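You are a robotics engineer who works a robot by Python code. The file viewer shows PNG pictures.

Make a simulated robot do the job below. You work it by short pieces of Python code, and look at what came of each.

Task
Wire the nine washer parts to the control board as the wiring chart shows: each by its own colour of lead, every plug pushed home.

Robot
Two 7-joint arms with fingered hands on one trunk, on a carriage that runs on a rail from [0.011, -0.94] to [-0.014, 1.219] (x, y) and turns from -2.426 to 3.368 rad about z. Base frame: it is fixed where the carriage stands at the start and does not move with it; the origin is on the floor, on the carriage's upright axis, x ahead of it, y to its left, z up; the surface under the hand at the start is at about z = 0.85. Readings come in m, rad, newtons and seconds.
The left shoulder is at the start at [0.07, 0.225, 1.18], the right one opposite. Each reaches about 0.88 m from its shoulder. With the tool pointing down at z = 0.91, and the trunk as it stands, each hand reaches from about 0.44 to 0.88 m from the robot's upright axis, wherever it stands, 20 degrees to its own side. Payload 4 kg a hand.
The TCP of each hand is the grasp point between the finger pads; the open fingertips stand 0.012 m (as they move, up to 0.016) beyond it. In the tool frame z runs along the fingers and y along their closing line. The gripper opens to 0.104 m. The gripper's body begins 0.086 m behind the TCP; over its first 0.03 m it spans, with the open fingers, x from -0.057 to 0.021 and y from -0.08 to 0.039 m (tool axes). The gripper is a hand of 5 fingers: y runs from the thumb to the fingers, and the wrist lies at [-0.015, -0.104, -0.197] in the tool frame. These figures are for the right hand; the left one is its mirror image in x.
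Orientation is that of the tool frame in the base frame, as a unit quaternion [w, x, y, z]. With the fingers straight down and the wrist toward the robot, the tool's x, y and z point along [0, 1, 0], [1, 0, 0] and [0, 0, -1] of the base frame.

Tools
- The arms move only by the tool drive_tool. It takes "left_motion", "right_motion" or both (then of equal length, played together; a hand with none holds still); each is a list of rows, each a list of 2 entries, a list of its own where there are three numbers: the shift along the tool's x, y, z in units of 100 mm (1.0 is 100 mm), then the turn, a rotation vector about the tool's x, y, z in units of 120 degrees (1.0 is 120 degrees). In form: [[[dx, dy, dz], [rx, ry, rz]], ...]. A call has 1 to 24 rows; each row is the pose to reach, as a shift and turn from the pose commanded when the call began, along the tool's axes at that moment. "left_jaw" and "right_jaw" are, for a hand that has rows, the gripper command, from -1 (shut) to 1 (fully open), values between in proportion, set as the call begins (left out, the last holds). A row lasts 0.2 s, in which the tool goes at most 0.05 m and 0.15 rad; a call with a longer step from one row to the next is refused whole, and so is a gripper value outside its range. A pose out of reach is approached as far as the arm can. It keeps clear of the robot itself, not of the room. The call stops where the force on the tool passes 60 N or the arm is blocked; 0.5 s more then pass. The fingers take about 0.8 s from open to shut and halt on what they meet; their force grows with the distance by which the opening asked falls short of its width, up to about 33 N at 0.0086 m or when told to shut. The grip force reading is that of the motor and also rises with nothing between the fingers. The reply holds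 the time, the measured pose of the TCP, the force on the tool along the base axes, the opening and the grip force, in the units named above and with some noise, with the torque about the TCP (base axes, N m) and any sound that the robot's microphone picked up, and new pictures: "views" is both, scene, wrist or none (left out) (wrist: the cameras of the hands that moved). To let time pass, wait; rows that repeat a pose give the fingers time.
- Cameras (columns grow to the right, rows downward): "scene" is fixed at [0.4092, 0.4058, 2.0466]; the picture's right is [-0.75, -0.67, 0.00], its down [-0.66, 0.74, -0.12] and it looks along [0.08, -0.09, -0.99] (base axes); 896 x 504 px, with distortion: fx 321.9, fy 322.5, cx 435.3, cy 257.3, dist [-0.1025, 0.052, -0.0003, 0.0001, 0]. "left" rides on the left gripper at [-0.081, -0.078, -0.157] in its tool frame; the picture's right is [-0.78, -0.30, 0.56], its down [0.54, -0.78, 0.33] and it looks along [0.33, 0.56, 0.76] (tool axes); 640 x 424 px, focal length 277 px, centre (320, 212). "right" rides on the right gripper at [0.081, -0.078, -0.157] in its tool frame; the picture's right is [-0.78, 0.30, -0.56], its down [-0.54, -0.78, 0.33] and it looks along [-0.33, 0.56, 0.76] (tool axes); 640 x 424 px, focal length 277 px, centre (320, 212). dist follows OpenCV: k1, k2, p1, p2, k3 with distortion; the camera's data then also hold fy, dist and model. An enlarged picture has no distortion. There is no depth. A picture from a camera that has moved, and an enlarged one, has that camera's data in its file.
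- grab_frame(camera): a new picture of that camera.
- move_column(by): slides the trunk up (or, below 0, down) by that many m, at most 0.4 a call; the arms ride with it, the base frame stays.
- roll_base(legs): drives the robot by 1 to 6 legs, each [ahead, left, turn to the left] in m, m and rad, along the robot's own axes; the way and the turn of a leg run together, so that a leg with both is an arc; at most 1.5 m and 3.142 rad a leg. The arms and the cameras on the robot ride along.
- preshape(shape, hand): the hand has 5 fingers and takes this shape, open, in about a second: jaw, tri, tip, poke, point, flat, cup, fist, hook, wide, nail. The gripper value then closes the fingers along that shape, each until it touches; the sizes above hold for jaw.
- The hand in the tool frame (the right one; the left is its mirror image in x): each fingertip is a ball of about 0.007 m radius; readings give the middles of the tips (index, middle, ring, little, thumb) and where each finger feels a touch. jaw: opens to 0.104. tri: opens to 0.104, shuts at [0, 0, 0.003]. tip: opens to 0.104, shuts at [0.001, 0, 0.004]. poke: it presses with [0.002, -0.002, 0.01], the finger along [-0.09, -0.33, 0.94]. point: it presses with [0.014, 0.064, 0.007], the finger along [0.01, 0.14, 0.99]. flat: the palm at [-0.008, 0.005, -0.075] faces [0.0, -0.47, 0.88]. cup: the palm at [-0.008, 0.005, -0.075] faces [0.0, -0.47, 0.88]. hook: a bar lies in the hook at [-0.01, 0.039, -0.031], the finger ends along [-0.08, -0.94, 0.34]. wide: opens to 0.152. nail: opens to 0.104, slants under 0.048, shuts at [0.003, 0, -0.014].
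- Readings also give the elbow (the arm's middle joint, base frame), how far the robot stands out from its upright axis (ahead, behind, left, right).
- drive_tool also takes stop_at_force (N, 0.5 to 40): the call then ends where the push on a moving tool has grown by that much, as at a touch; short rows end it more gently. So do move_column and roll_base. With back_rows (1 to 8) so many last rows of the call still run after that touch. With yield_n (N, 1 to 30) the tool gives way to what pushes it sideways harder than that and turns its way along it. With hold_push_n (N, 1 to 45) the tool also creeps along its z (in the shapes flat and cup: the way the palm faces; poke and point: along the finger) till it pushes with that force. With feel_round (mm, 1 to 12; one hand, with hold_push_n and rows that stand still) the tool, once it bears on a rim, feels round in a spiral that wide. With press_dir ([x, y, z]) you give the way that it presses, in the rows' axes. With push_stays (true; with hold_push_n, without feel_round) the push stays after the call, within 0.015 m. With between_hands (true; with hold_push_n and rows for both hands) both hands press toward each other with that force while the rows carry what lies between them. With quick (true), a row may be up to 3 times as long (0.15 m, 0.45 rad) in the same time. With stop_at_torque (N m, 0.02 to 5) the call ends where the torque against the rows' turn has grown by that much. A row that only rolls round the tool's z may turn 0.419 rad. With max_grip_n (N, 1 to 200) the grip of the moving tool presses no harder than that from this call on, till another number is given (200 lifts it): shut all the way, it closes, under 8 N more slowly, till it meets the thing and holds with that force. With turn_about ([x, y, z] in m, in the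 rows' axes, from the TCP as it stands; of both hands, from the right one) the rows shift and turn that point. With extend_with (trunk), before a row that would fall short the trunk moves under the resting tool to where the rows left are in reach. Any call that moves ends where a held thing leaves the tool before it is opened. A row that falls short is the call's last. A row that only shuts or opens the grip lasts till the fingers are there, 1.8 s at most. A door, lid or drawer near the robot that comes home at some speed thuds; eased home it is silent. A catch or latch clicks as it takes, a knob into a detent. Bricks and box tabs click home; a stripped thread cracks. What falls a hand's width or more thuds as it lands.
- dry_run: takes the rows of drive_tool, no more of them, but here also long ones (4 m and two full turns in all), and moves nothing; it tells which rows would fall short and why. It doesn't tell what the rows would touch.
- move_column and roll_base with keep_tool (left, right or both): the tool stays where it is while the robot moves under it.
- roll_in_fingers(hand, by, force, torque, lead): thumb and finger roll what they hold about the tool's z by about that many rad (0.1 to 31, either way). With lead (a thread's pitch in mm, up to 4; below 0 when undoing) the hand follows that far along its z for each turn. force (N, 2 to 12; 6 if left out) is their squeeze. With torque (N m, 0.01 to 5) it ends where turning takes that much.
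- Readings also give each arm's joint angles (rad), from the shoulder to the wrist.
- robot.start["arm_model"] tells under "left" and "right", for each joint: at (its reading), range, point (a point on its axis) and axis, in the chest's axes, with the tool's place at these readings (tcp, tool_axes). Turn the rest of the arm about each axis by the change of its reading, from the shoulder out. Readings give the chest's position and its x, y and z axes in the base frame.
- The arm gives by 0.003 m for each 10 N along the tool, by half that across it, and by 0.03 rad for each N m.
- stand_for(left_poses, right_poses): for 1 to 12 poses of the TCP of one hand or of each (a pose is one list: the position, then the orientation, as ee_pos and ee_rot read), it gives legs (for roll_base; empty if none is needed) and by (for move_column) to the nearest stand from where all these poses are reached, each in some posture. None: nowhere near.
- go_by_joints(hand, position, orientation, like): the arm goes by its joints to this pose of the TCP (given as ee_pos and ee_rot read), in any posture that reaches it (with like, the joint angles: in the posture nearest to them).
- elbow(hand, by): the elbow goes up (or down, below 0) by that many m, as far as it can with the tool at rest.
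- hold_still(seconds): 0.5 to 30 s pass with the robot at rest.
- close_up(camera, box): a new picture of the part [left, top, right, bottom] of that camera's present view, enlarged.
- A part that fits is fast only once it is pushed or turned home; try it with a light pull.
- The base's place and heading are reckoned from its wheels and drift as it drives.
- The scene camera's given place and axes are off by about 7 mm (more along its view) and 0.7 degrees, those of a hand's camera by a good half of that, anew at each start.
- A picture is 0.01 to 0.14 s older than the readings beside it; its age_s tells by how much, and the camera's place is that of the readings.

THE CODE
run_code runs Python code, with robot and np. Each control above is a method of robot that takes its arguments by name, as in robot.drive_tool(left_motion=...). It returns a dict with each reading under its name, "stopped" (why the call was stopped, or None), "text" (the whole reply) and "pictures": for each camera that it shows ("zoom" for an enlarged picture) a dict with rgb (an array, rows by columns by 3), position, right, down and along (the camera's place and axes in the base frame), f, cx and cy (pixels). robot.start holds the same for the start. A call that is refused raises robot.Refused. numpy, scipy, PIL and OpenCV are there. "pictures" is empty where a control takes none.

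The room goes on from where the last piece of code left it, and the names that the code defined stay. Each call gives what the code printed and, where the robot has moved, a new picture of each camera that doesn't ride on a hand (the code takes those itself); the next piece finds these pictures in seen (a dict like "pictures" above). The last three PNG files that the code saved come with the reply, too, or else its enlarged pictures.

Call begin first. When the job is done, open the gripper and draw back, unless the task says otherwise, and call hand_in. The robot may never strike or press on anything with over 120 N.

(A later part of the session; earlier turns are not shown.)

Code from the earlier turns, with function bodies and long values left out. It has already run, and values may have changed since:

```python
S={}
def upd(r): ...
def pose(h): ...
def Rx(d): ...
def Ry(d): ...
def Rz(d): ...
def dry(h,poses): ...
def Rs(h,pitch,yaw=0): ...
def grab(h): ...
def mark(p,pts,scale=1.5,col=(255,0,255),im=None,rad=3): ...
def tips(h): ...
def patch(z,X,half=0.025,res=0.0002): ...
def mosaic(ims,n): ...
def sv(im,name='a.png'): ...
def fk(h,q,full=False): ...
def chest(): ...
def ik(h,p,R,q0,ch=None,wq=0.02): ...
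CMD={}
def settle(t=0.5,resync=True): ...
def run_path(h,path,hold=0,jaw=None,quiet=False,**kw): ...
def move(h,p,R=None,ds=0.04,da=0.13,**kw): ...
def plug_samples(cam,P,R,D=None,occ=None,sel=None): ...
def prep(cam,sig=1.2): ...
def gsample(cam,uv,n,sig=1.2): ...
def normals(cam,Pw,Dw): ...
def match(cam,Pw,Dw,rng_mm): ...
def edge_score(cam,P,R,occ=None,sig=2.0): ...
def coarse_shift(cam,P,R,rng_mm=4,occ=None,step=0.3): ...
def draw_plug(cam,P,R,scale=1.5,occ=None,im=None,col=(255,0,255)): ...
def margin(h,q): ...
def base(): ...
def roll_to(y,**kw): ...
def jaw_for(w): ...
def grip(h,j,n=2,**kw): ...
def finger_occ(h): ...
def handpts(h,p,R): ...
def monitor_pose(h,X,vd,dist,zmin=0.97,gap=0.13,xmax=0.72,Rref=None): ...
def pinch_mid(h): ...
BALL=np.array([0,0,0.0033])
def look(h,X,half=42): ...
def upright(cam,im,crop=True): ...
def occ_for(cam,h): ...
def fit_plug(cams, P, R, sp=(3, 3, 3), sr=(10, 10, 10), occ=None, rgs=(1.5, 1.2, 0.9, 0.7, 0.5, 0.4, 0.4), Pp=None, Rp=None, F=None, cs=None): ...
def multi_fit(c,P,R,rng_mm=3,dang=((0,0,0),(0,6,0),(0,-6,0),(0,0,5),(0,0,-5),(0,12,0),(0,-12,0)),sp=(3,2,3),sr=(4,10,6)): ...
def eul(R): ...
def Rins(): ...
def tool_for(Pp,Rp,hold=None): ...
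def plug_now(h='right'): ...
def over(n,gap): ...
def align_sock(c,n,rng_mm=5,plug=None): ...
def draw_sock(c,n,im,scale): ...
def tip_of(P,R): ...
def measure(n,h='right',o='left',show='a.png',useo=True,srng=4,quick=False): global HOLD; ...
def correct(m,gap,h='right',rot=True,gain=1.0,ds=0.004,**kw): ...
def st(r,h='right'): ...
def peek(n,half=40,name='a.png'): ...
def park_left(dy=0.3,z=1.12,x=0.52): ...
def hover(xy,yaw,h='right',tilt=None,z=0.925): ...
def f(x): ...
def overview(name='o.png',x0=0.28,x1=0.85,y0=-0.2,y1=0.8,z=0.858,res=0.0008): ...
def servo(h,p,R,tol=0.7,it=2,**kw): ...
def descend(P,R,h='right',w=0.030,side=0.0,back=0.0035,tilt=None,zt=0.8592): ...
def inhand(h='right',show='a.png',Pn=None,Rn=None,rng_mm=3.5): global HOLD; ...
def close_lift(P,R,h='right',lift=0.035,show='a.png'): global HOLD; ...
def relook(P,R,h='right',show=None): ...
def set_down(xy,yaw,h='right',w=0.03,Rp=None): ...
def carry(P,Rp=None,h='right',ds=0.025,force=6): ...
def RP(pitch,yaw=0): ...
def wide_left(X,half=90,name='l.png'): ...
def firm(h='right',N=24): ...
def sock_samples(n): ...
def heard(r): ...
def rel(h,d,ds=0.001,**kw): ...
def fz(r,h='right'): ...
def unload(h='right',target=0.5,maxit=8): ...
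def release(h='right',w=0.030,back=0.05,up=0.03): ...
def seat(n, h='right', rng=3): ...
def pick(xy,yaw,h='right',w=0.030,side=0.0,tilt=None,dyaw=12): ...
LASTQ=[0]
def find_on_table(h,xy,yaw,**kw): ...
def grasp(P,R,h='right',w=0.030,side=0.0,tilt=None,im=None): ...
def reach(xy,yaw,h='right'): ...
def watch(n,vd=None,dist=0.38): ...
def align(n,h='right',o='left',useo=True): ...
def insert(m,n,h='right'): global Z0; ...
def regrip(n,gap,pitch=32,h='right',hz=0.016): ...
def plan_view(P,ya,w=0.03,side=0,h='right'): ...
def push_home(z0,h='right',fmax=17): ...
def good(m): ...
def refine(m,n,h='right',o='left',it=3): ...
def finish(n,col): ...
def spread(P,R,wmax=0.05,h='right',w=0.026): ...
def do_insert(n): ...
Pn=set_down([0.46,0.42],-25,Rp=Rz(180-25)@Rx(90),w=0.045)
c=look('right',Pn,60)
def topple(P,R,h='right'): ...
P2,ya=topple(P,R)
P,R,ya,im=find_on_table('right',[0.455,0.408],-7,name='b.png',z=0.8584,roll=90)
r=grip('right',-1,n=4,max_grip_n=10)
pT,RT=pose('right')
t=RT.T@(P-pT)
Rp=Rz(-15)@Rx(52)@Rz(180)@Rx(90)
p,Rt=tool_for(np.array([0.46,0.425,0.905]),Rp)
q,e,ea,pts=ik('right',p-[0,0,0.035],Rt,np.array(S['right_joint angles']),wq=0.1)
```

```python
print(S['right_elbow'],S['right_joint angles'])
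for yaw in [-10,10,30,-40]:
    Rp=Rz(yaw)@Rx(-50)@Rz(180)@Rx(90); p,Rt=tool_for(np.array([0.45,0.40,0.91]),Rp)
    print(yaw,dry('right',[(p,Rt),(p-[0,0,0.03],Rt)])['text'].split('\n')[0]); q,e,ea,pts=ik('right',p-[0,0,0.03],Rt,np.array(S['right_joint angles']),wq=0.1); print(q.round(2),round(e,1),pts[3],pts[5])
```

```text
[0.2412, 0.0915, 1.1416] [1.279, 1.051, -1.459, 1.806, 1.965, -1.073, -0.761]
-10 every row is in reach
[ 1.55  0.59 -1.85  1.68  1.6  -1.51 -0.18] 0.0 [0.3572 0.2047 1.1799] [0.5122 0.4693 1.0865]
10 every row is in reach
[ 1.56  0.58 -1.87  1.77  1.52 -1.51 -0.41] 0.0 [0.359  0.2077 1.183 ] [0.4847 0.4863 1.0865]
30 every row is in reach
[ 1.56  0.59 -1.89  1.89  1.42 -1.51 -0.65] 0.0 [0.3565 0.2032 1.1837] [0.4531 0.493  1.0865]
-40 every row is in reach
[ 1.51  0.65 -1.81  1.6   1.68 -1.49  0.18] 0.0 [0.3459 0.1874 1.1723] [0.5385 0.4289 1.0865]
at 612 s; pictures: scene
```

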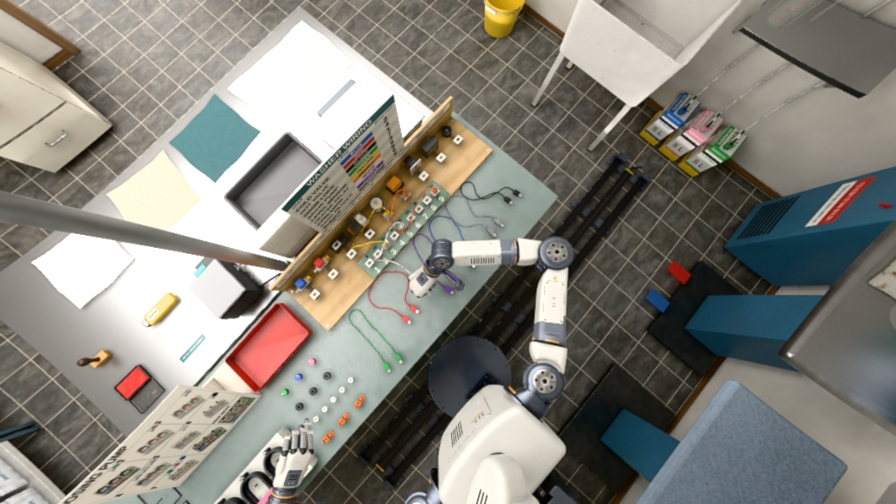

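```python
Rp=Rz(-10)@Rx(-55)@Rz(180)@Rx(90); p,Rt=tool_for(np.array([0.445,0.395,0.91]),Rp)
move('right',p,Rt,da=0.1); r=rel('right',[0,0,-0.05],ds=0.002,stop_at_force=2.5); st(r); Pn,Rn=plug_now(); print(Pn,r.get('right_touch'))
rel('right',[0,0,0.004],ds=0.002)
c=look('right',Pn,60); sv(upright(c,mark(c,[Pn],1.2)),'b.png')
grip('right',jaw_for(0.021),n=4); rel('right',[0,0.016,0.004],ds=0.002,stop_at_force=3); rel('right',[0,0.004,0.04],ds=0.008); settle()
c=look('right',Pn,60); sv(mosaic([upright(c,mark(c,[Pn],1.2)),patch(c,[Pn[0],Pn[1],0.858],0.05,0.0002)],2),'c.png')
```

```text
STOPPED stopped in row 4 (right hand): the force on the tool changed by as much as was asked; the commanded pose now lies on the row's line, as far along as the tool got
pos [0.4435, 0.3989, 0.8665] F [0.3, -0.5, -0.2] None M [0.01, 0.01, 0.0] w 0.0108 10.1 []
[0.4441 0.3952 0.8648] [[0.0007, 0.0064, 0.0041], None, None, None, [0.0006, -0.0088, 0.0034]]
at 627 s; pictures: scene, b.png, c.png
```

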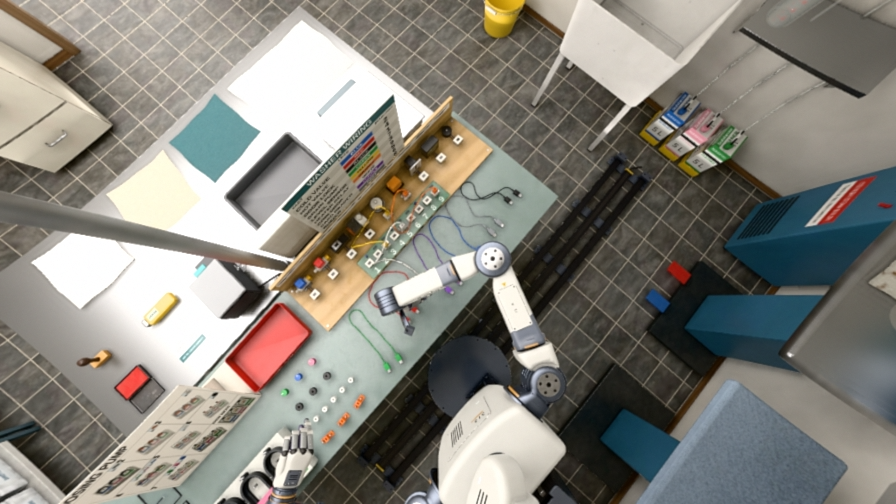

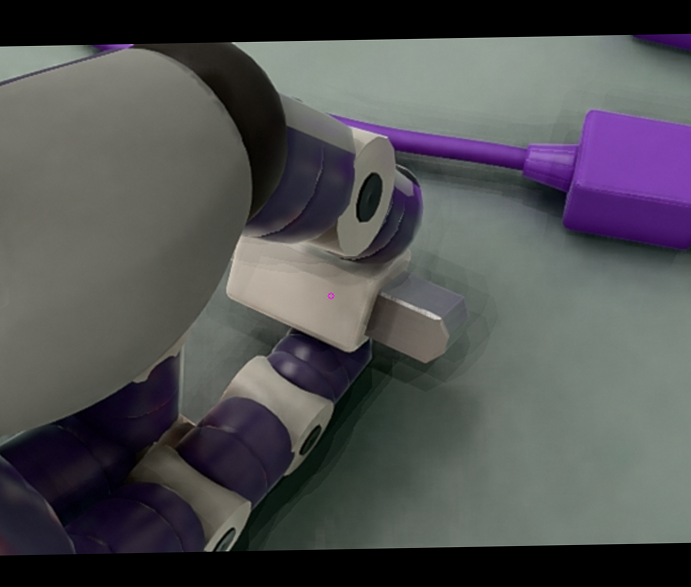

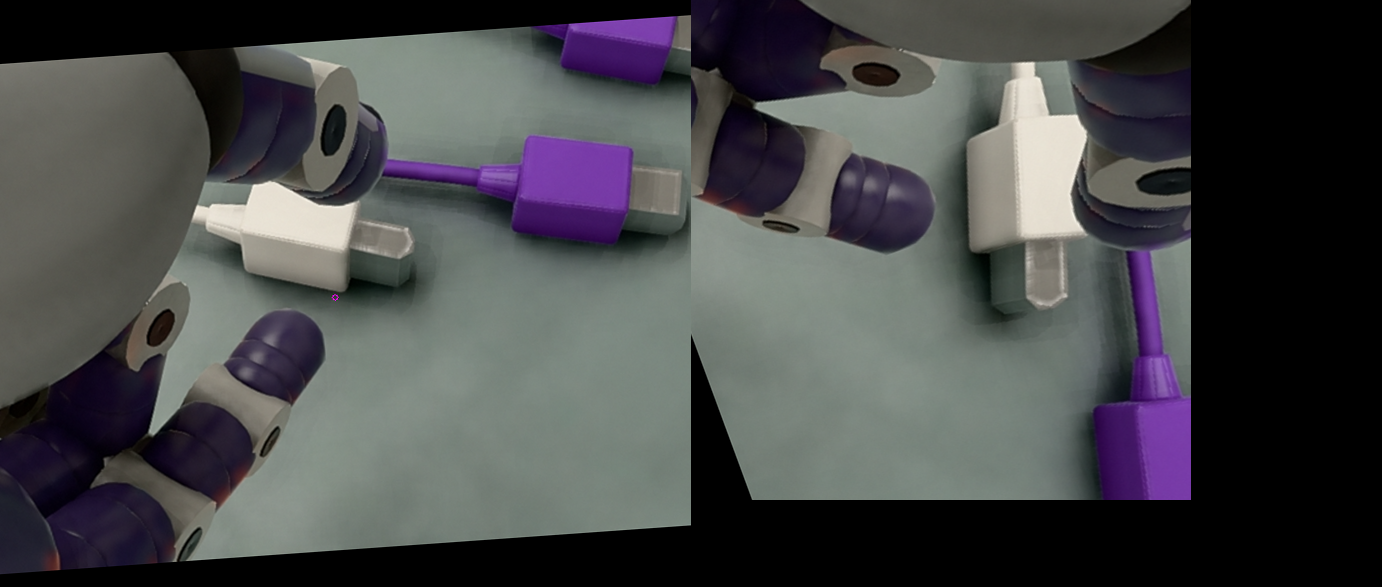

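```python
rel('right',[0,0,0.04],ds=0.02)
hover([0.452,0.385],0); P,R,ya,im=find_on_table('right',[0.452,0.385],0,name='b.png',z=0.8584,roll=90)
rel('right',[0,0,0.03],ds=0.02); upd(robot.preshape(shape='poke',hand='right')); settle(); print(S['right_fingertips'])
def domino(P,ya,sg=1,h='right'):
    Rg=Rz(ya)@Rx(20)@Rs(h,-10); s=Rz(ya)@[0,sg,0]; b=np.array(S[h+'_fingertips'][0]); G=P+s*0.003; G[2]=0.8495+0.0177+0.007
    move(h,G+[0,0,0.015]-Rg@b,Rg,ds=0.015); servo(h,G+[0,0,0.015]-Rg@b,Rg,it=2)
    c=look(h,P,45); P1,R1=relook(P,Rz(180+ya)@Rx(90),h); sv(mark(c,[tips(h)[0],P],1.2),'c.png'); dd=(P1+s*0.003-tips(h)[0])*[1,1,0]; print('adjust',dd); rel(h,np.clip(dd,-0.003,0.003),ds=0.003)
    r=rel(h,[0,0,-0.022],stop_at_force=2.5); st(r); print(tips(h)[0],r.get(h+'_touch'))
    pc,Rc=CMD[h]; path=[(pc+s*0.0177*np.sin(t)+[0,0,-0.002+0.0177*(np.cos(t)-1)],Rc) for t in np.radians(np.arange(0,56,5))]
    r=run_path(h,path,stop_at_force=8,hold=2); st(r); print(tips(h)[0])
    c=look(h,P,45); sv(mark(c,[tips(h)[0],P],1.2),'d.png')
    rel(h,s*0.004+[0,0,0.04],ds=0.008); settle(); c=look(h,P,50); sv(mark(c,[P],1.2),'e.png')
domino(P,ya)
```

```text
plug [0.4554 0.3781 0.8586] yaw 1.7 [-178.3    0.4   90.9] {'n': 91, 'of': 100, 'rms': 0.092, 'sc': 63.1} 0.145
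[[0.0021, 0.0015, 0.003], [-0.0081, -0.0044, -0.0473], [-0.0254, -0.0071, -0.0553], [-0.0367, -0.0092, -0.0609], [0.0109, -0.0028, -0.0375]]
relook: ball in plug frame [-3.3 52.  -7.9] moved [-0.1  1.2 -1.6] {'n': 80, 'of': 105, 'rms': 0.085, 'sc': 52.3}
adjust [-0.0014  0.0011 -0.    ]
STOPPED stopped in row 18 (right hand): the force on the tool changed by as much as was asked; the commanded pose now lies on the row's line, as far along as the tool got
pos [0.4574, 0.3812, 0.8769] F [0.0, 0.5, 1.7] None M [0.02, -0.01, -0.02] w 0.0002 0.1 []
[0.4547 0.3834 0.875 ] [[0.0016, -0.0016, 0.0079], None, None, None, None]
pos [0.4575, 0.3962, 0.8644] F [0.4, 0.4, -1.2] [-0.26, 0.29, 0.12] M [0.0, 0.02, 0.03] w 0.0002 0.0 []
[0.4556 0.3973 0.8622]
at 650 s; pictures: scene, c.png, d.png, e.png
```

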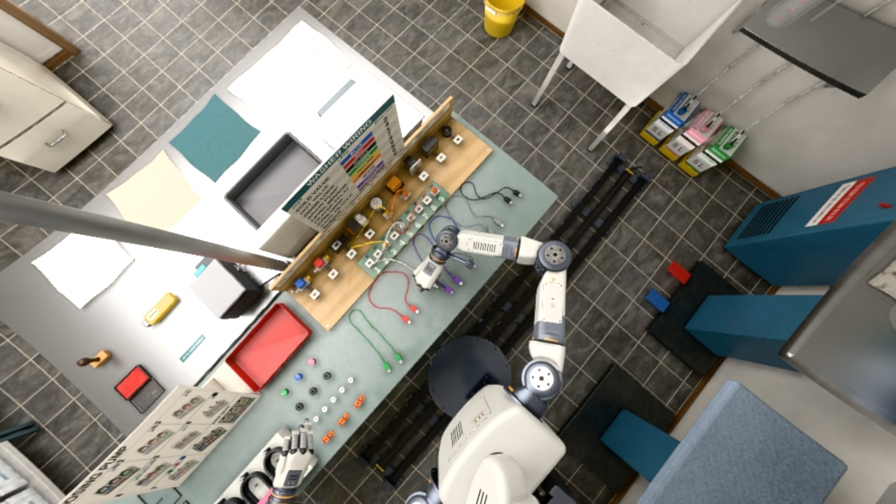

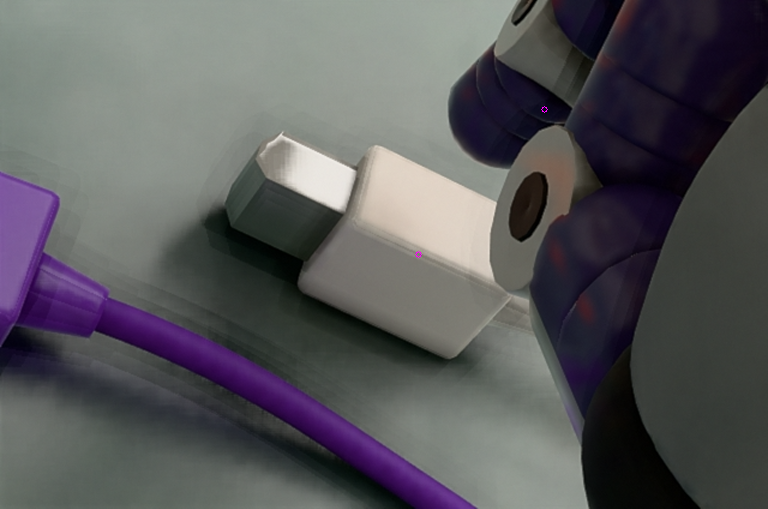

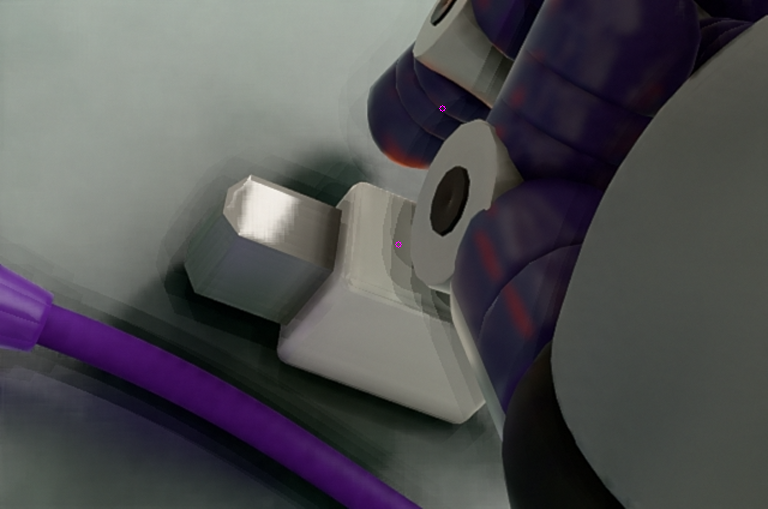

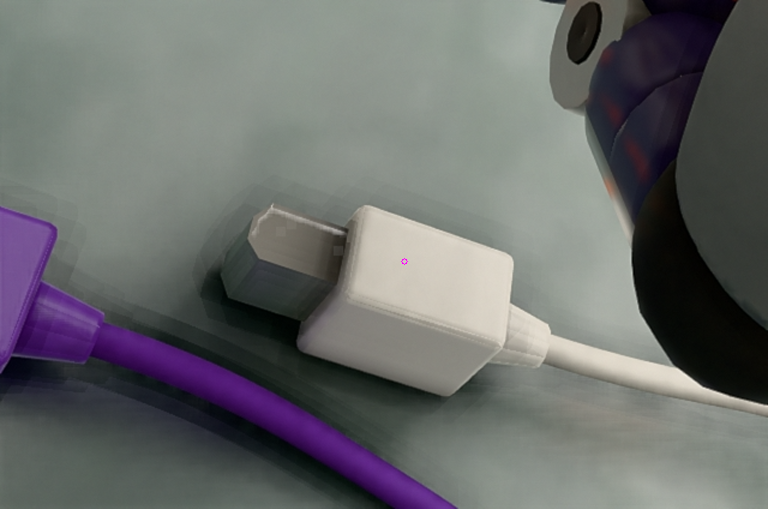

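```python
h='right'; P,R,ya,im=find_on_table('right',[0.455,0.373],2,name=None,z=0.8584,roll=90)
Rg=Rz(ya)@Rx(20)@Rs(h,-10); s=Rz(ya)@[0,1,0]; b=np.array(S[h+'_fingertips'][0]); G=P+s*0.0015; G[2]=0.8495+0.0177+0.007
move(h,G+[0,0,0.008]-Rg@b,Rg,ds=0.015); servo(h,G+[0,0,0.008]-Rg@b,Rg,it=2)
r=rel(h,[0,0,-0.016],stop_at_force=2.5); st(r); print(tips(h)[0],P); r=rel(h,[0,0,-0.001],hold=2); st(r)
ims=[mark(look(h,P,45),[P],1.0)]
for k in range(3):
    r=rel(h,s*0.0065,ds=0.0015,hold=2); st(r); print(tips(h)[0],r.get('right_touch')); ims.append(mark(look(h,P,45),[P],1.0))
sv(mosaic(ims,2),'a.png')
```

```text
plug [0.4574 0.3728 0.8585] yaw 6.3 [-173.7    0.6   90.5] {'n': 91, 'of': 102, 'rms': 0.084, 'sc': 59.7} 0.12
STOPPED stopped in row 13 (right hand): the force on the tool changed by as much as was asked; the commanded pose now lies on the row's line, as far along as the tool got
pos [0.4591, 0.3745, 0.8764] F [-0.6, -0.1, 1.5] None M [-0.01, 0.02, 0.01] w 0.0002 0.1 []
[0.4561 0.3773 0.8736] [0.4574 0.3728 0.8585]
pos [0.4594, 0.3742, 0.876] F [-0.7, 0.0, 2.9] [-0.01, 0.16, 2.38] M [0.04, 0.03, -0.01] w 0.0002 0.0 []
pos [0.4581, 0.3798, 0.8757] F [-0.5, 0.4, 2.7] [-1.18, 0.35, 3.7] M [0.04, 0.04, -0.01] w 0.0002 0.1 []
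[0.4542 0.3823 0.873 ] [[0.0009, -0.0023, 0.0071], None, None, None, None]
pos [0.4591, 0.3865, 0.8747] F [-0.5, 1.1, 1.6] [-0.32, 0.64, 1.71] M [-0.02, 0.02, 0.03] w 0.0002 0.0 []
[0.4565 0.3888 0.8727] [[0.0009, -0.0042, 0.0064], None, None, None, None]
pos [0.4577, 0.3941, 0.8751] F [-0.5, 0.4, -0.5] [0.01, 0.25, -0.14] M [-0.05, 0.0, 0.01] w 0.0002 0.0 []
[0.4554 0.3961 0.8728] None
at 662 s; pictures: scene, a.png
```

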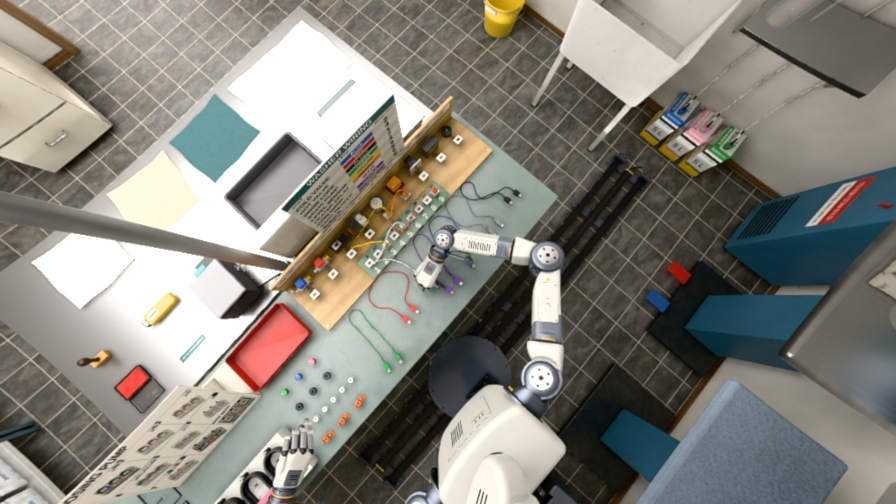

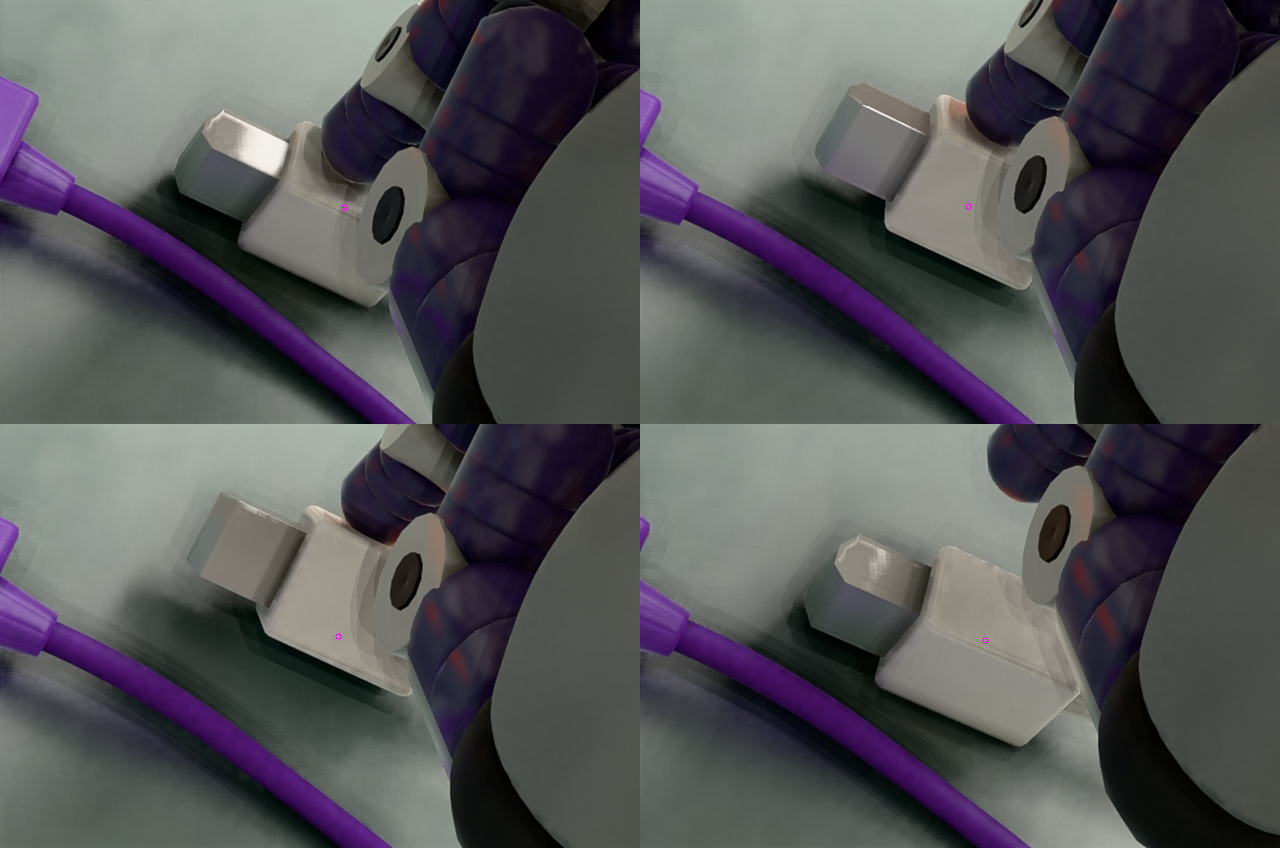

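```python
rel('right',[0,0,0.06],ds=0.015); upd(robot.preshape(shape='tip',hand='right')); settle()
hover([0.457,0.375],5); P,R,ya,im=find_on_table('right',[0.457,0.375],5,name=None,z=0.8584,roll=90)
bz=descend(P,R,w=0.021,back=0.0,tilt=20)
r=grip('right',-1,n=4,max_grip_n=10); st(r)
pT,RT=pose('right'); t=RT.T@(P-pT); t[1]=-0.0007; HOLD=(t,RT.T@R)
rel('right',[0,0,0.03],ds=0.008)
Pn=set_down([0.43,0.425],-5,Rp=Rz(180-5)@Rx(90),w=0.03)
hover(Pn[:2],-5); P,R,ya,im=find_on_table('right',Pn[:2],-5,name='b.png',z=0.8584,roll=90)
rel('right',[0,0,0.03],ds=0.02); upd(robot.preshape(shape='poke',hand='right')); settle()
def domino(P,ya,sg,h='right',steps=3):
    Rg=Rz(ya)@Rx(20)@Rs(h,-10); s=Rz(ya)@[0,sg,0]; b=np.array(S[h+'_fingertips'][0]); G=P+s*0.0015-[0,0.002,0]; G[2]=0.8495+0.0177+0.007
    move(h,G+[0,0,0.008]-Rg@b,Rg,ds=0.015); servo(h,G+[0,0,0.008]-Rg@b,Rg,it=2)
    r=rel(h,[0,0,-0.016],stop_at_force=2.5,quiet=True); print(tips(h)[0],P); r=rel(h,[0,0,-0.001],hold=2)
    ims=[mark(look(h,P,45),[P],1.0)]
    for k in range(steps):
        r=rel(h,s*0.0065,ds=0.0015,hold=2); print(tips(h)[0],r.get(h+'_mean force')); ims.append(mark(look(h,P,45),[P],1.0))
    sv(mosaic(ims,2),'a.png')
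domino(P,ya,-1)
```

```text
plug [0.4589 0.3702 0.8588] yaw 7.0 [-173.     0.2   90.9] {'n': 88, 'of': 98, 'rms': 0.092, 'sc': 62.6} 0.136
ball mid - plug (along back, side, up) mm [ 0.3 -1.3  1.9] ballz 0.8606 True touch [] [-0.1, -0.3, 1.3]
pos [0.4603, 0.369, 0.8627] F [1.3, -0.5, 1.9] [0.47, -0.44, 2.24] M [-0.03, 0.0, 0.01] w 0.0067 10.2 []
plug [0.4289 0.4241 0.8586] yaw -3.3 [176.7  -0.   90.6] {'n': 83, 'of': 98, 'rms': 0.095, 'sc': 58.6} 0.138
[0.4272 0.422  0.8746] [0.4289 0.4241 0.8586]
[0.4264 0.4137 0.8748] [-0.05, 0.42, 4.25]
[0.4249 0.4083 0.8723] [-0.33, -0.43, 1.07]
[0.4276 0.4    0.875 ] [-0.02, 0.16, -0.2]
at 704 s; pictures: scene, b.png, a.png
```

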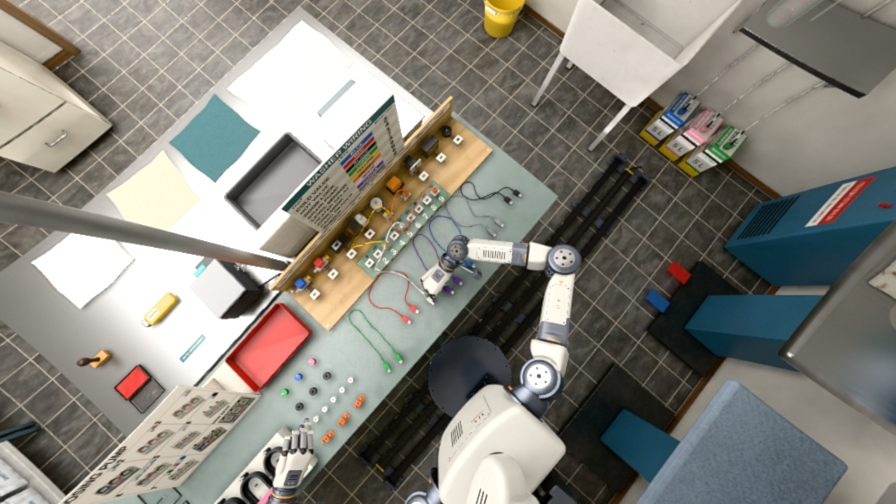

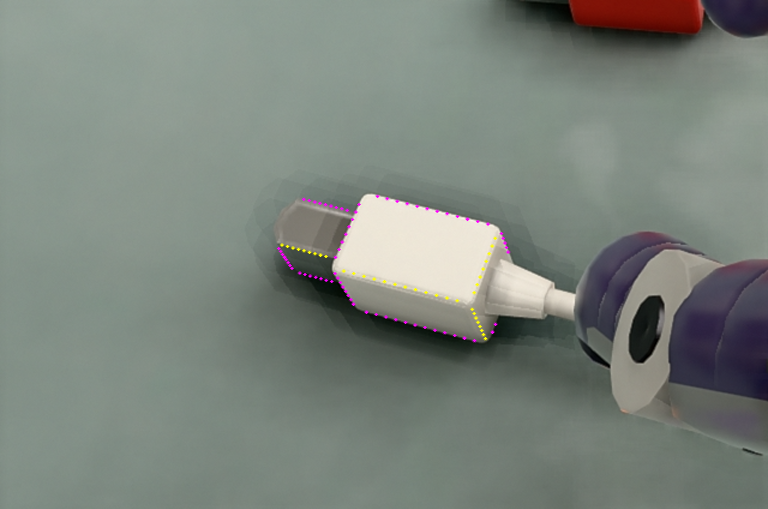

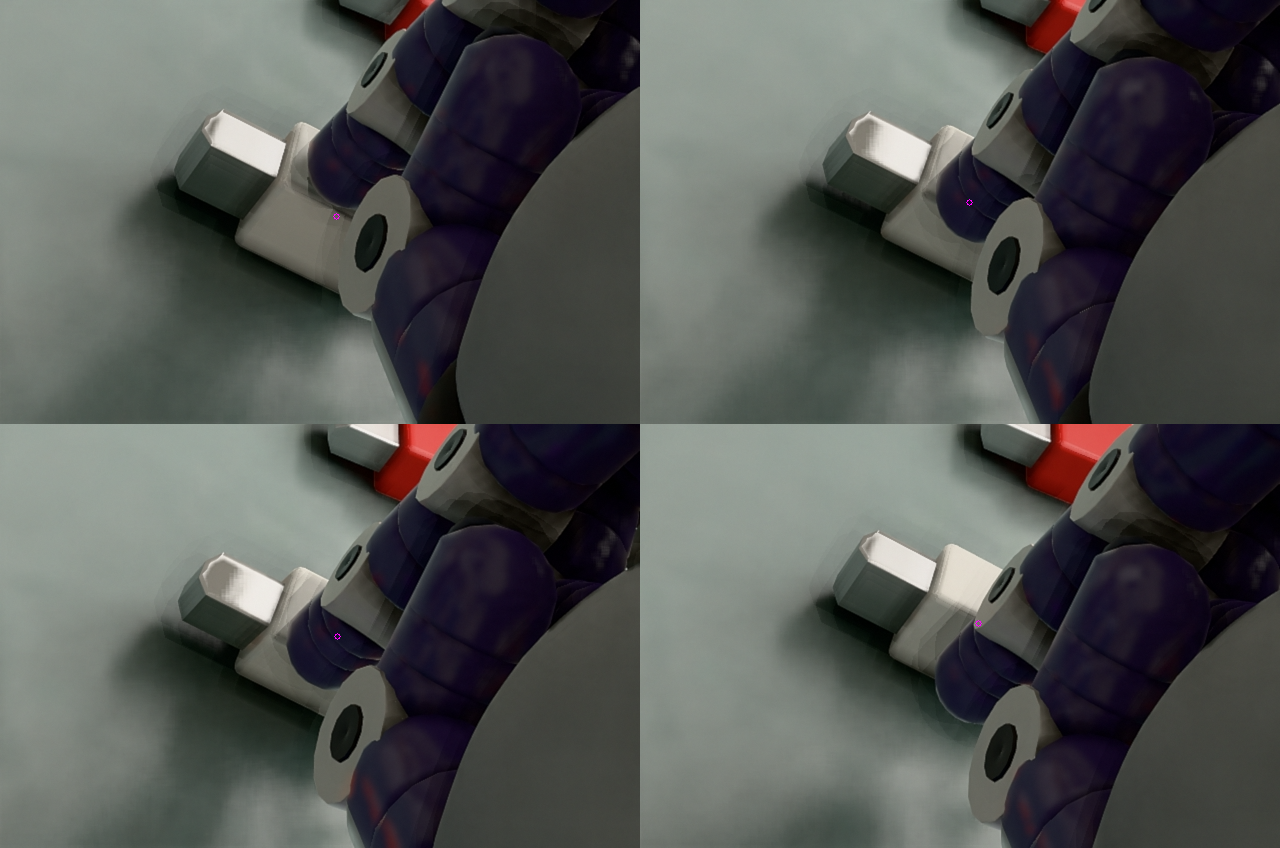

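```python
rel('right',[0,0,0.05],ds=0.015); settle(); overview(y0=0.0,y1=0.8)
P,R,ya,im=find_on_table('right',[0.429,0.424],-3,name=None,z=0.8584,roll=90)
def domino(P,ya,sg,h='right',steps=3,Rg=None):
    s=Rz(ya)@[0,sg,0]; b=np.array(S[h+'_fingertips'][0]); G=P+s*0.001; G[2]=0.8495+0.0177+0.007
    move(h,G+[0,0,0.04]-Rg@b,Rg,ds=0.015); move(h,G+[0,0,0.008]-Rg@b,Rg,ds=0.015); servo(h,G+[0,0,0.008]-Rg@b,Rg,it=2)
    r=rel(h,[0,0,-0.016],stop_at_force=2.5,quiet=True); print(tips(h)[0],P,r.get(h+'_touch')); r=rel(h,[0,0,-0.001],hold=2)
    ims=[mark(look(h,P,45),[P],1.0)]
    for k in range(steps):
        r=rel(h,s*0.0065,ds=0.0015,hold=2); print(tips(h)[0],r.get(h+'_mean force')); ims.append(mark(look(h,P,45),[P],1.0))
    sv(mosaic(ims,2),'a.png')
domino(P,ya,-1,Rg=Rz(-90)@Rx(30)@Rs('right',0))
```

```text
plug [0.4289 0.4227 0.8584] yaw -4.1 [175.9   0.5  90.2] {'n': 91, 'of': 110, 'rms': 0.08, 'sc': 59.1} 0.141
OFF right [ 2.0156 -3.1392  0.5849] [ 0.0198  2.371  14.0509]
[0.4297 0.4207 0.8732] [0.4289 0.4227 0.8584] [[0.002, -0.0017, 0.0079], None, None, None, None]
[0.4298 0.4157 0.8736] [0.42, -0.04, 4.37]
[0.4336 0.408  0.8727] [-0.12, -0.36, 0.47]
[0.428  0.4011 0.8717] [0.04, -0.17, 0.18]
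at 721 s; pictures: scene, o.png, a.png
```

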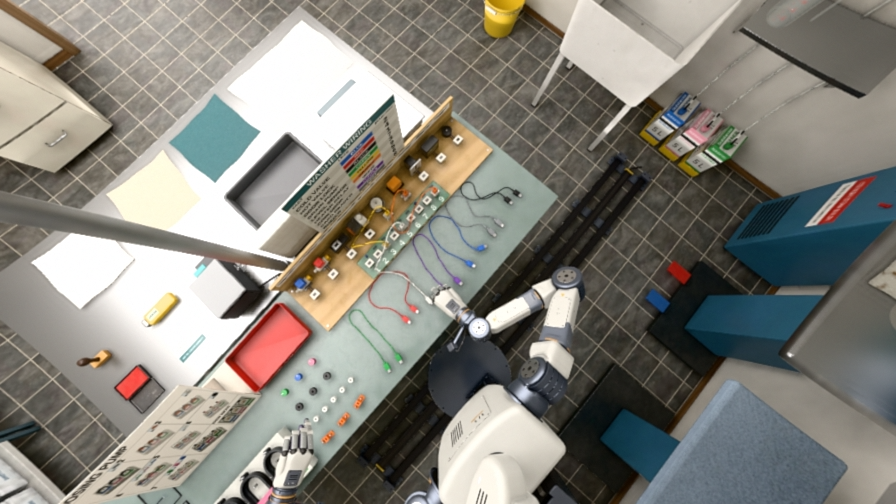

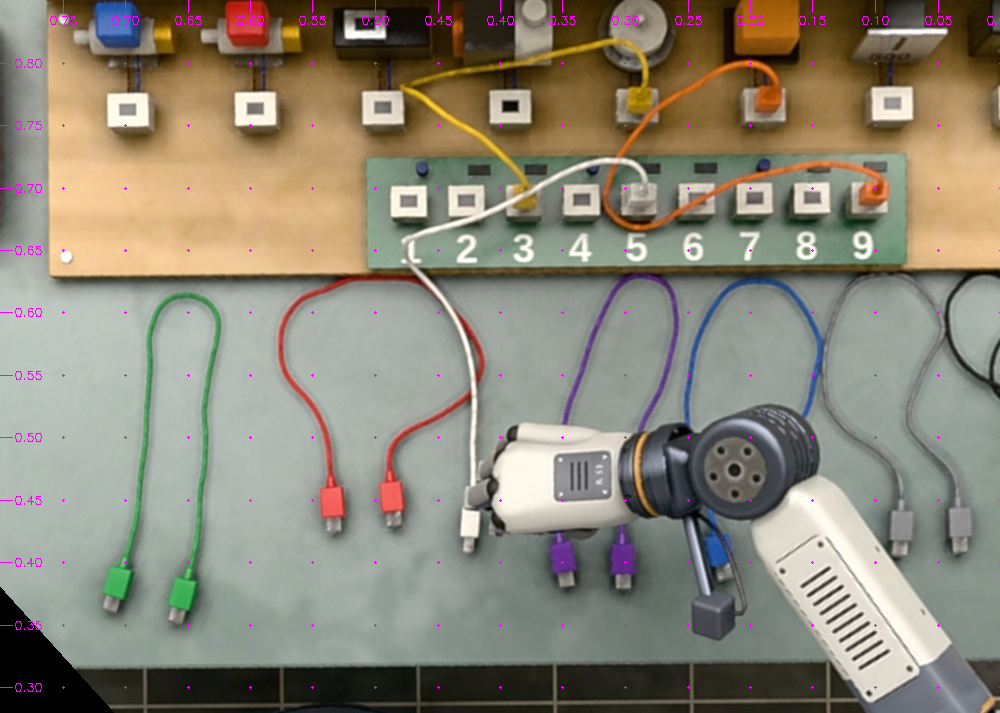

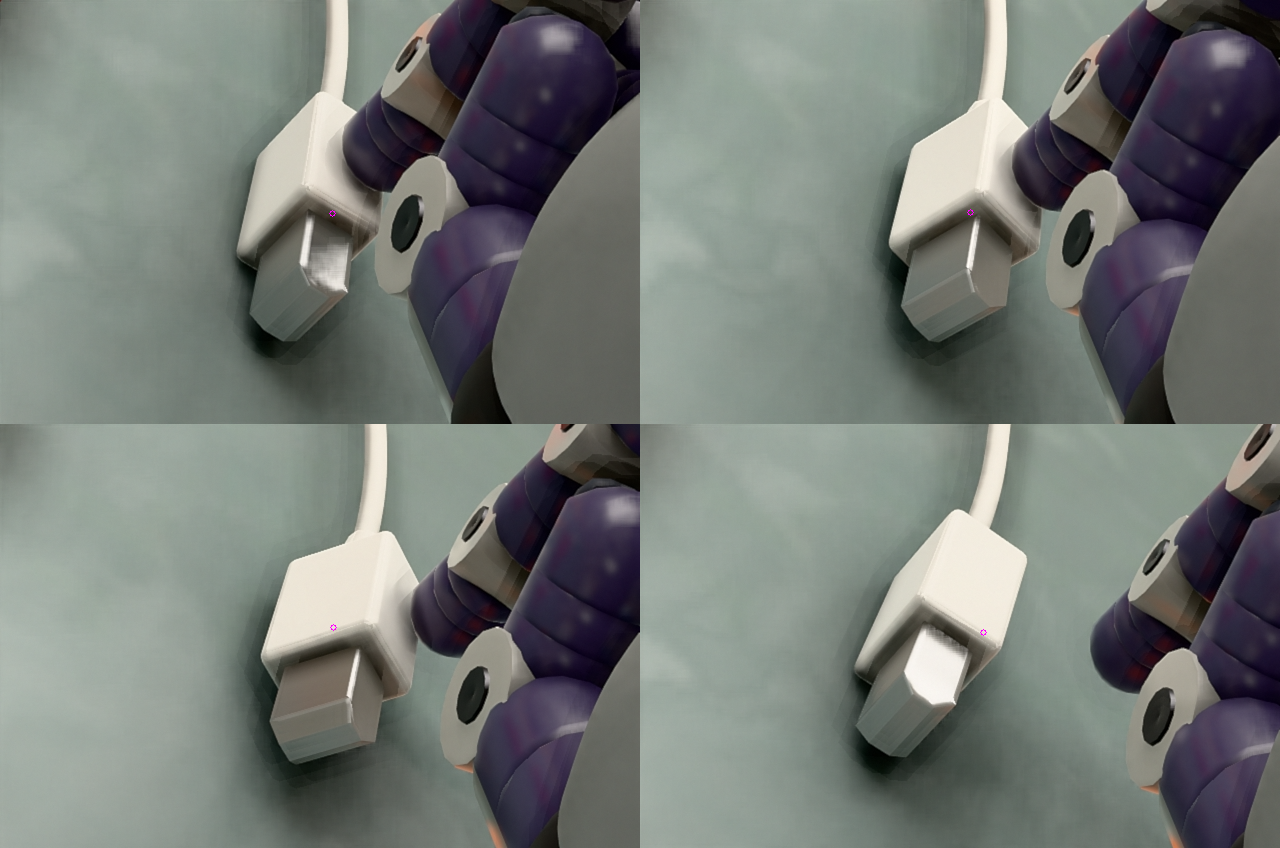

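```python
rel('right',[0,0,0.07],ds=0.015); upd(robot.preshape(shape='tip',hand='right')); settle()
move('right',[0.46,0.42,0.98],Rs('right',-20,-10)); roll_to(0.45)
hover([0.43,0.428],-3); P,R,ya,im=find_on_table('right',[0.43,0.428],-3,name='b.png',z=0.8584,roll=90)
if LASTQ[0]>0.7:
    bz=descend(P,R,w=0.023,back=0.0,tilt=10); rel('right',[0,0,0.004],ds=0.002)
    r=grip('right',-1,n=4,max_grip_n=8); st(r)
    pT,RT=pose('right'); t=RT.T@(P-pT); t[1]=-0.0007; HOLD=(t,RT.T@R)
    rel('right',[0,0,0.04],ds=0.008)
    E=lambda pit,yaw,roll=0: Rz(yaw)@Ry(-pit)@Rx(roll)@Rz(180)@Rx(90)
    carry([0.42,0.36,1.05],E(-10,-10),force=None); r=carry([0.36,0.24,1.06],E(-10,5),force=3); settle(); st(r); inhand(show='c.png')
    overview(y0=0.0,y1=0.8)
```

```text
plug [0.429  0.4265 0.8587] yaw -6.1 [173.9   0.   91.1] {'n': 76, 'of': 92, 'rms': 0.089, 'sc': 56.6} 0.125
ball mid - plug (along back, side, up) mm [-1.7 -1.4  0.5] ballz 0.8592 True touch [4] [-0.2, 0.1, 1.0]
pos [0.429, 0.4275, 0.8661] F [0.4, -0.1, 0.5] [-0.19, -0.13, -0.14] M [0.0, 0.03, -0.02] w 0.0098 7.6 []
pos [0.3616, 0.2415, 1.066] F [0.4, -0.5, 0.1] None M [-0.01, 0.01, 0.0] w 0.0097 8.7 []
in hand: ball in plug frame mm [ 0.4  5.3 -0.6] axis in tool [0.978 0.013 0.209] wide [ 0.208  0.024 -0.978] {'n': 66, 'of': 81, 'rms': 0.082, 'sc': 43.4} w 0.0097 7.6
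at 753 s; pictures: scene, b.png, c.png, o.png
```

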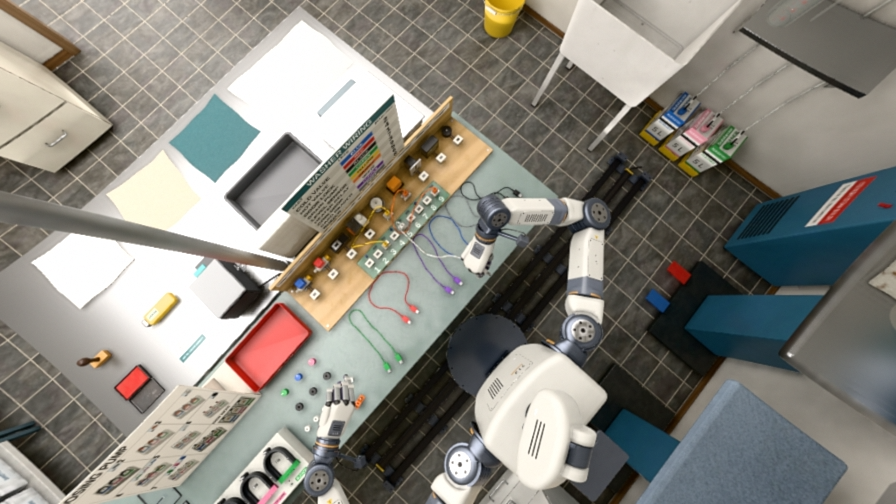

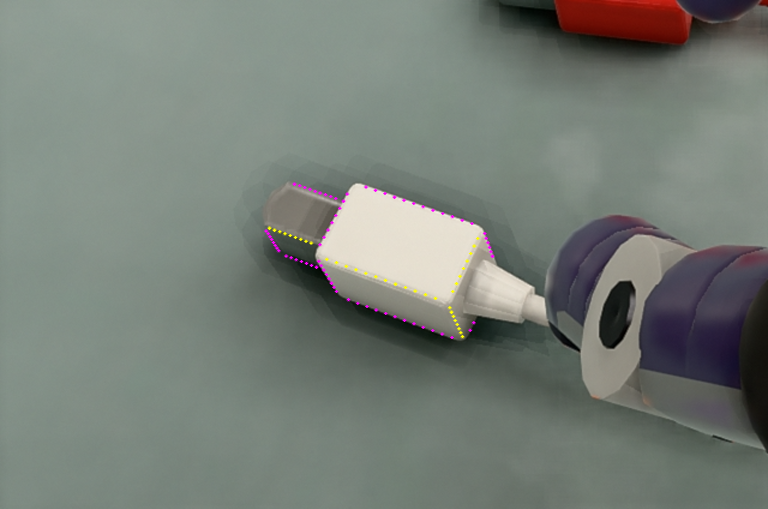

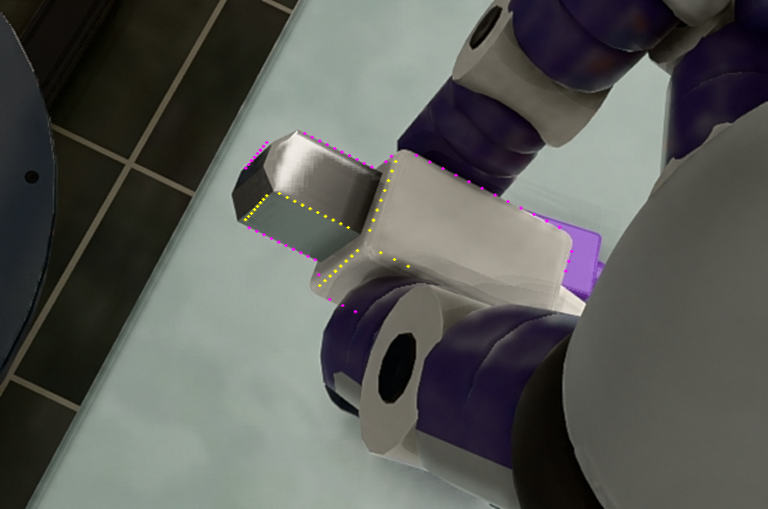

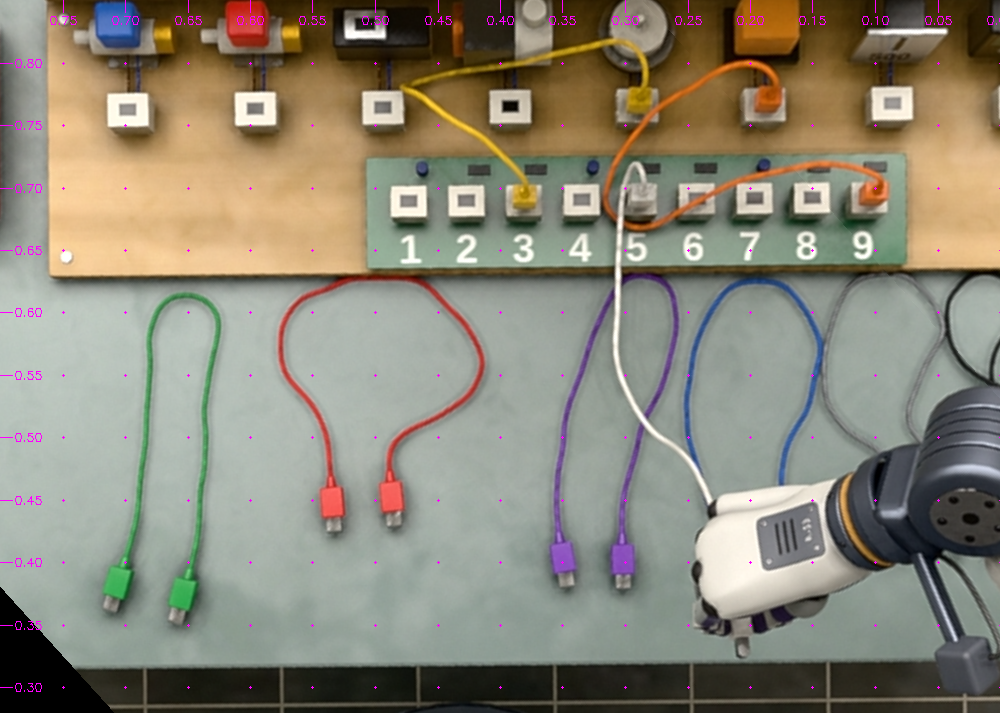

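```python
carry([0.365,0.41,0.97],E(0,-12,20),force=None); carry([0.37,0.42,0.905],E(0,-12,46),force=4); settle()
print(S['right_elbow'],handpts('right',*pose('right'))[:,2]); P_,R_,pts,_=fk('right',S['right_joint angles'],True); print(chest()[0]+pts[3:])
r=rel('right',[0,0,-0.036],ds=0.003,stop_at_force=2.5); 
if not r['stopped']: r=rel('right',[0,0,-0.012],ds=0.001,stop_at_force=2.5)
st(r); Pn,Rn=plug_now(); print(Pn,r.get('right_touch'),handpts('right',*pose('right'))[:,2])
ims=[mark(look('right',Pn,45),[Pn],1.0)]
rel('right',[0,0,0.001]); grip('right',jaw_for(0.02),n=4); ims.append(mark(look('right',Pn,45),[Pn],1.0))
rel('right',[-0.002,-0.012,0.001],ds=0.002,stop_at_force=3,hold=2); ims.append(mark(look('right',Pn,45),[Pn],1.0))
rel('right',[0,-0.004,0.04],ds=0.008); settle(); ims.append(mark(look('right',Pn,45),[Pn],1.0)); sv(mosaic(ims,2))
```

```text
[0.1553, -0.0362, 0.9773] [0.9234 0.894  0.968  0.954  0.9717 0.9103 0.9641 0.9695]
[[ 0.1572 -0.0342  0.9788]
 [ 0.2365  0.0322  0.9648]
 [ 0.3814  0.1944  0.9638]
 [ 0.3832  0.2492  0.959 ]]
STOPPED stopped in row 10 (right hand): the force on the tool changed by as much as was asked; the commanded pose now lies on the row's line, as far along as the tool got
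pos [0.3696, 0.4121, 0.8686] F [-0.1, 0.9, 1.2] None M [-0.02, -0.05, 0.0] w 0.01 8.1 []
[0.3708 0.4191 0.8631] [[0.0008, 0.0082, 0.0046], None, None, None, [0.0013, -0.0077, 0.0046]] [0.88   0.8506 0.9246 0.9106 0.9283 0.8669 0.9207 0.9261]
at 771 s; pictures: scene, a.png
```

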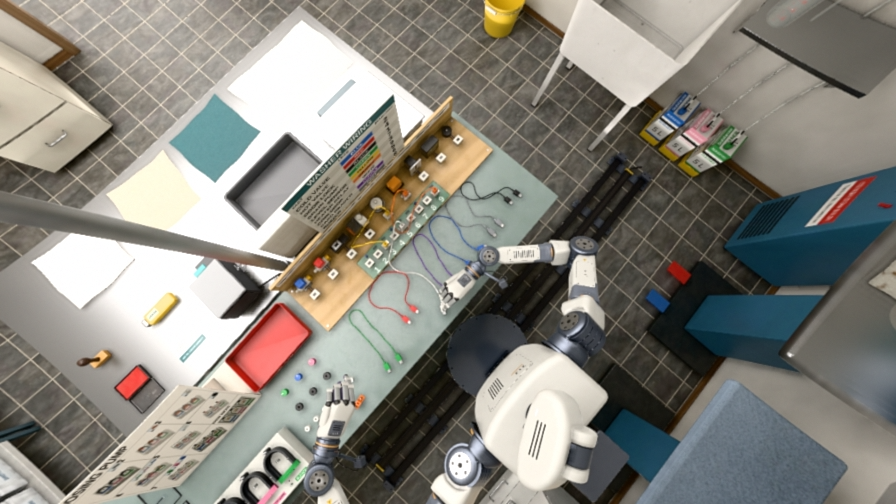

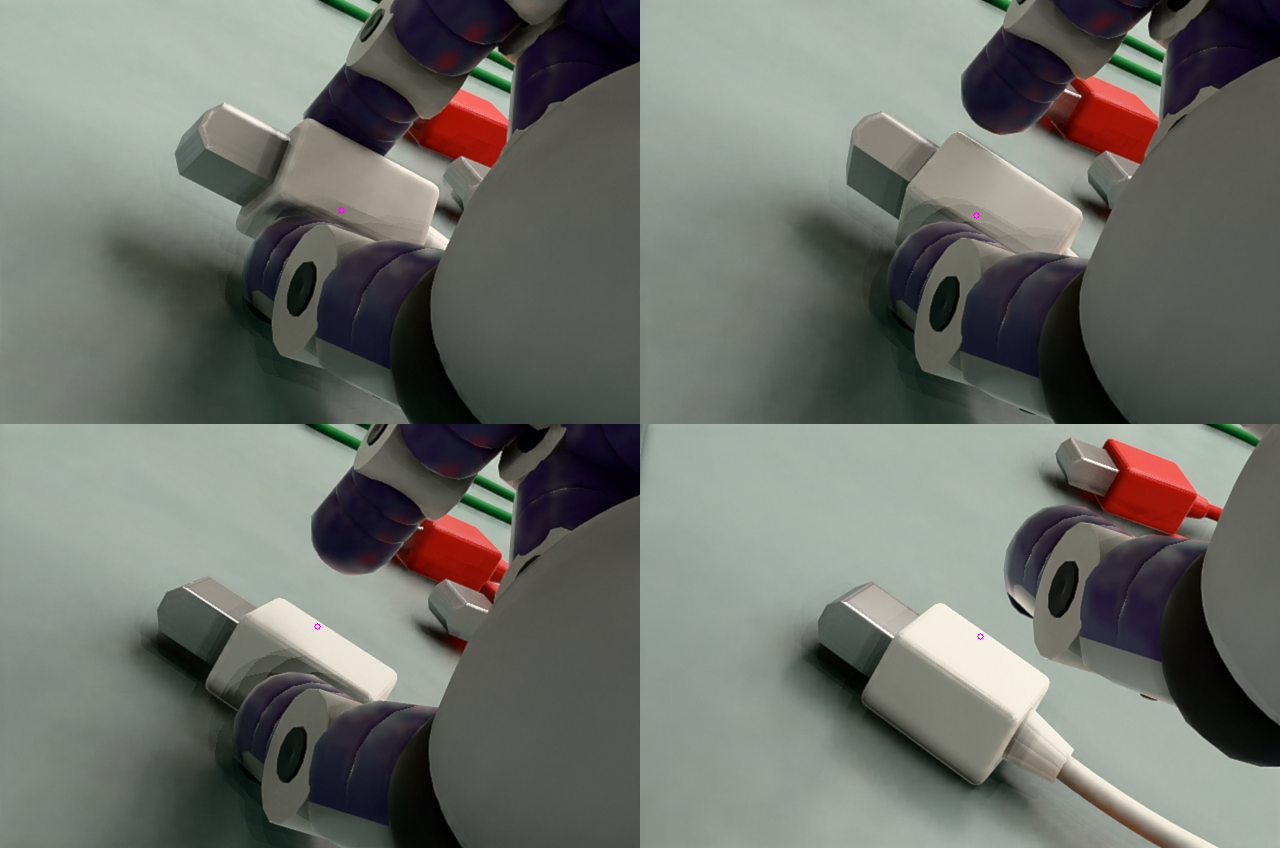

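```python
rel('right',[0,0,0.06],ds=0.02); move('right',[0.42,0.41,0.98],Rs('right',-25,-12))
ok=pick([0.37,0.413],-12,dyaw=18); print(ok)
```

```text
plug [0.3696 0.4133 0.8561] yaw -33.7 [146.3   1.6   0.6] {'n': 105, 'of': 109, 'rms': 0.077, 'sc': 72.2} 0.131
ball mid - plug (along back, side, up) mm [ 3.3 -0.5  3.3] ballz 0.8594 True touch [0, 4] [0.0, 0.0, 1.0]
relook: ball in plug frame [-4.7  1.2  1.9] moved [-0.7  1.3  1.3] {'n': 101, 'of': 114, 'rms': 0.069, 'sc': 68.9}
relook: ball in plug frame [-1.5 -0.7  2.9] moved [ 0.9 -0.2  0.3] {'n': 107, 'of': 114, 'rms': 0.09, 'sc': 65.5}
in hand: ball in plug frame mm [-0.3  0.9  4.1] axis in tool [ 0.773 -0.005  0.634] wide [-0.008 -1.     0.003] {'n': 76, 'of': 89, 'rms': 0.084, 'sc': 54.8} w 0.0148 10.4
True
at 789 s; pictures: scene, b.png
```

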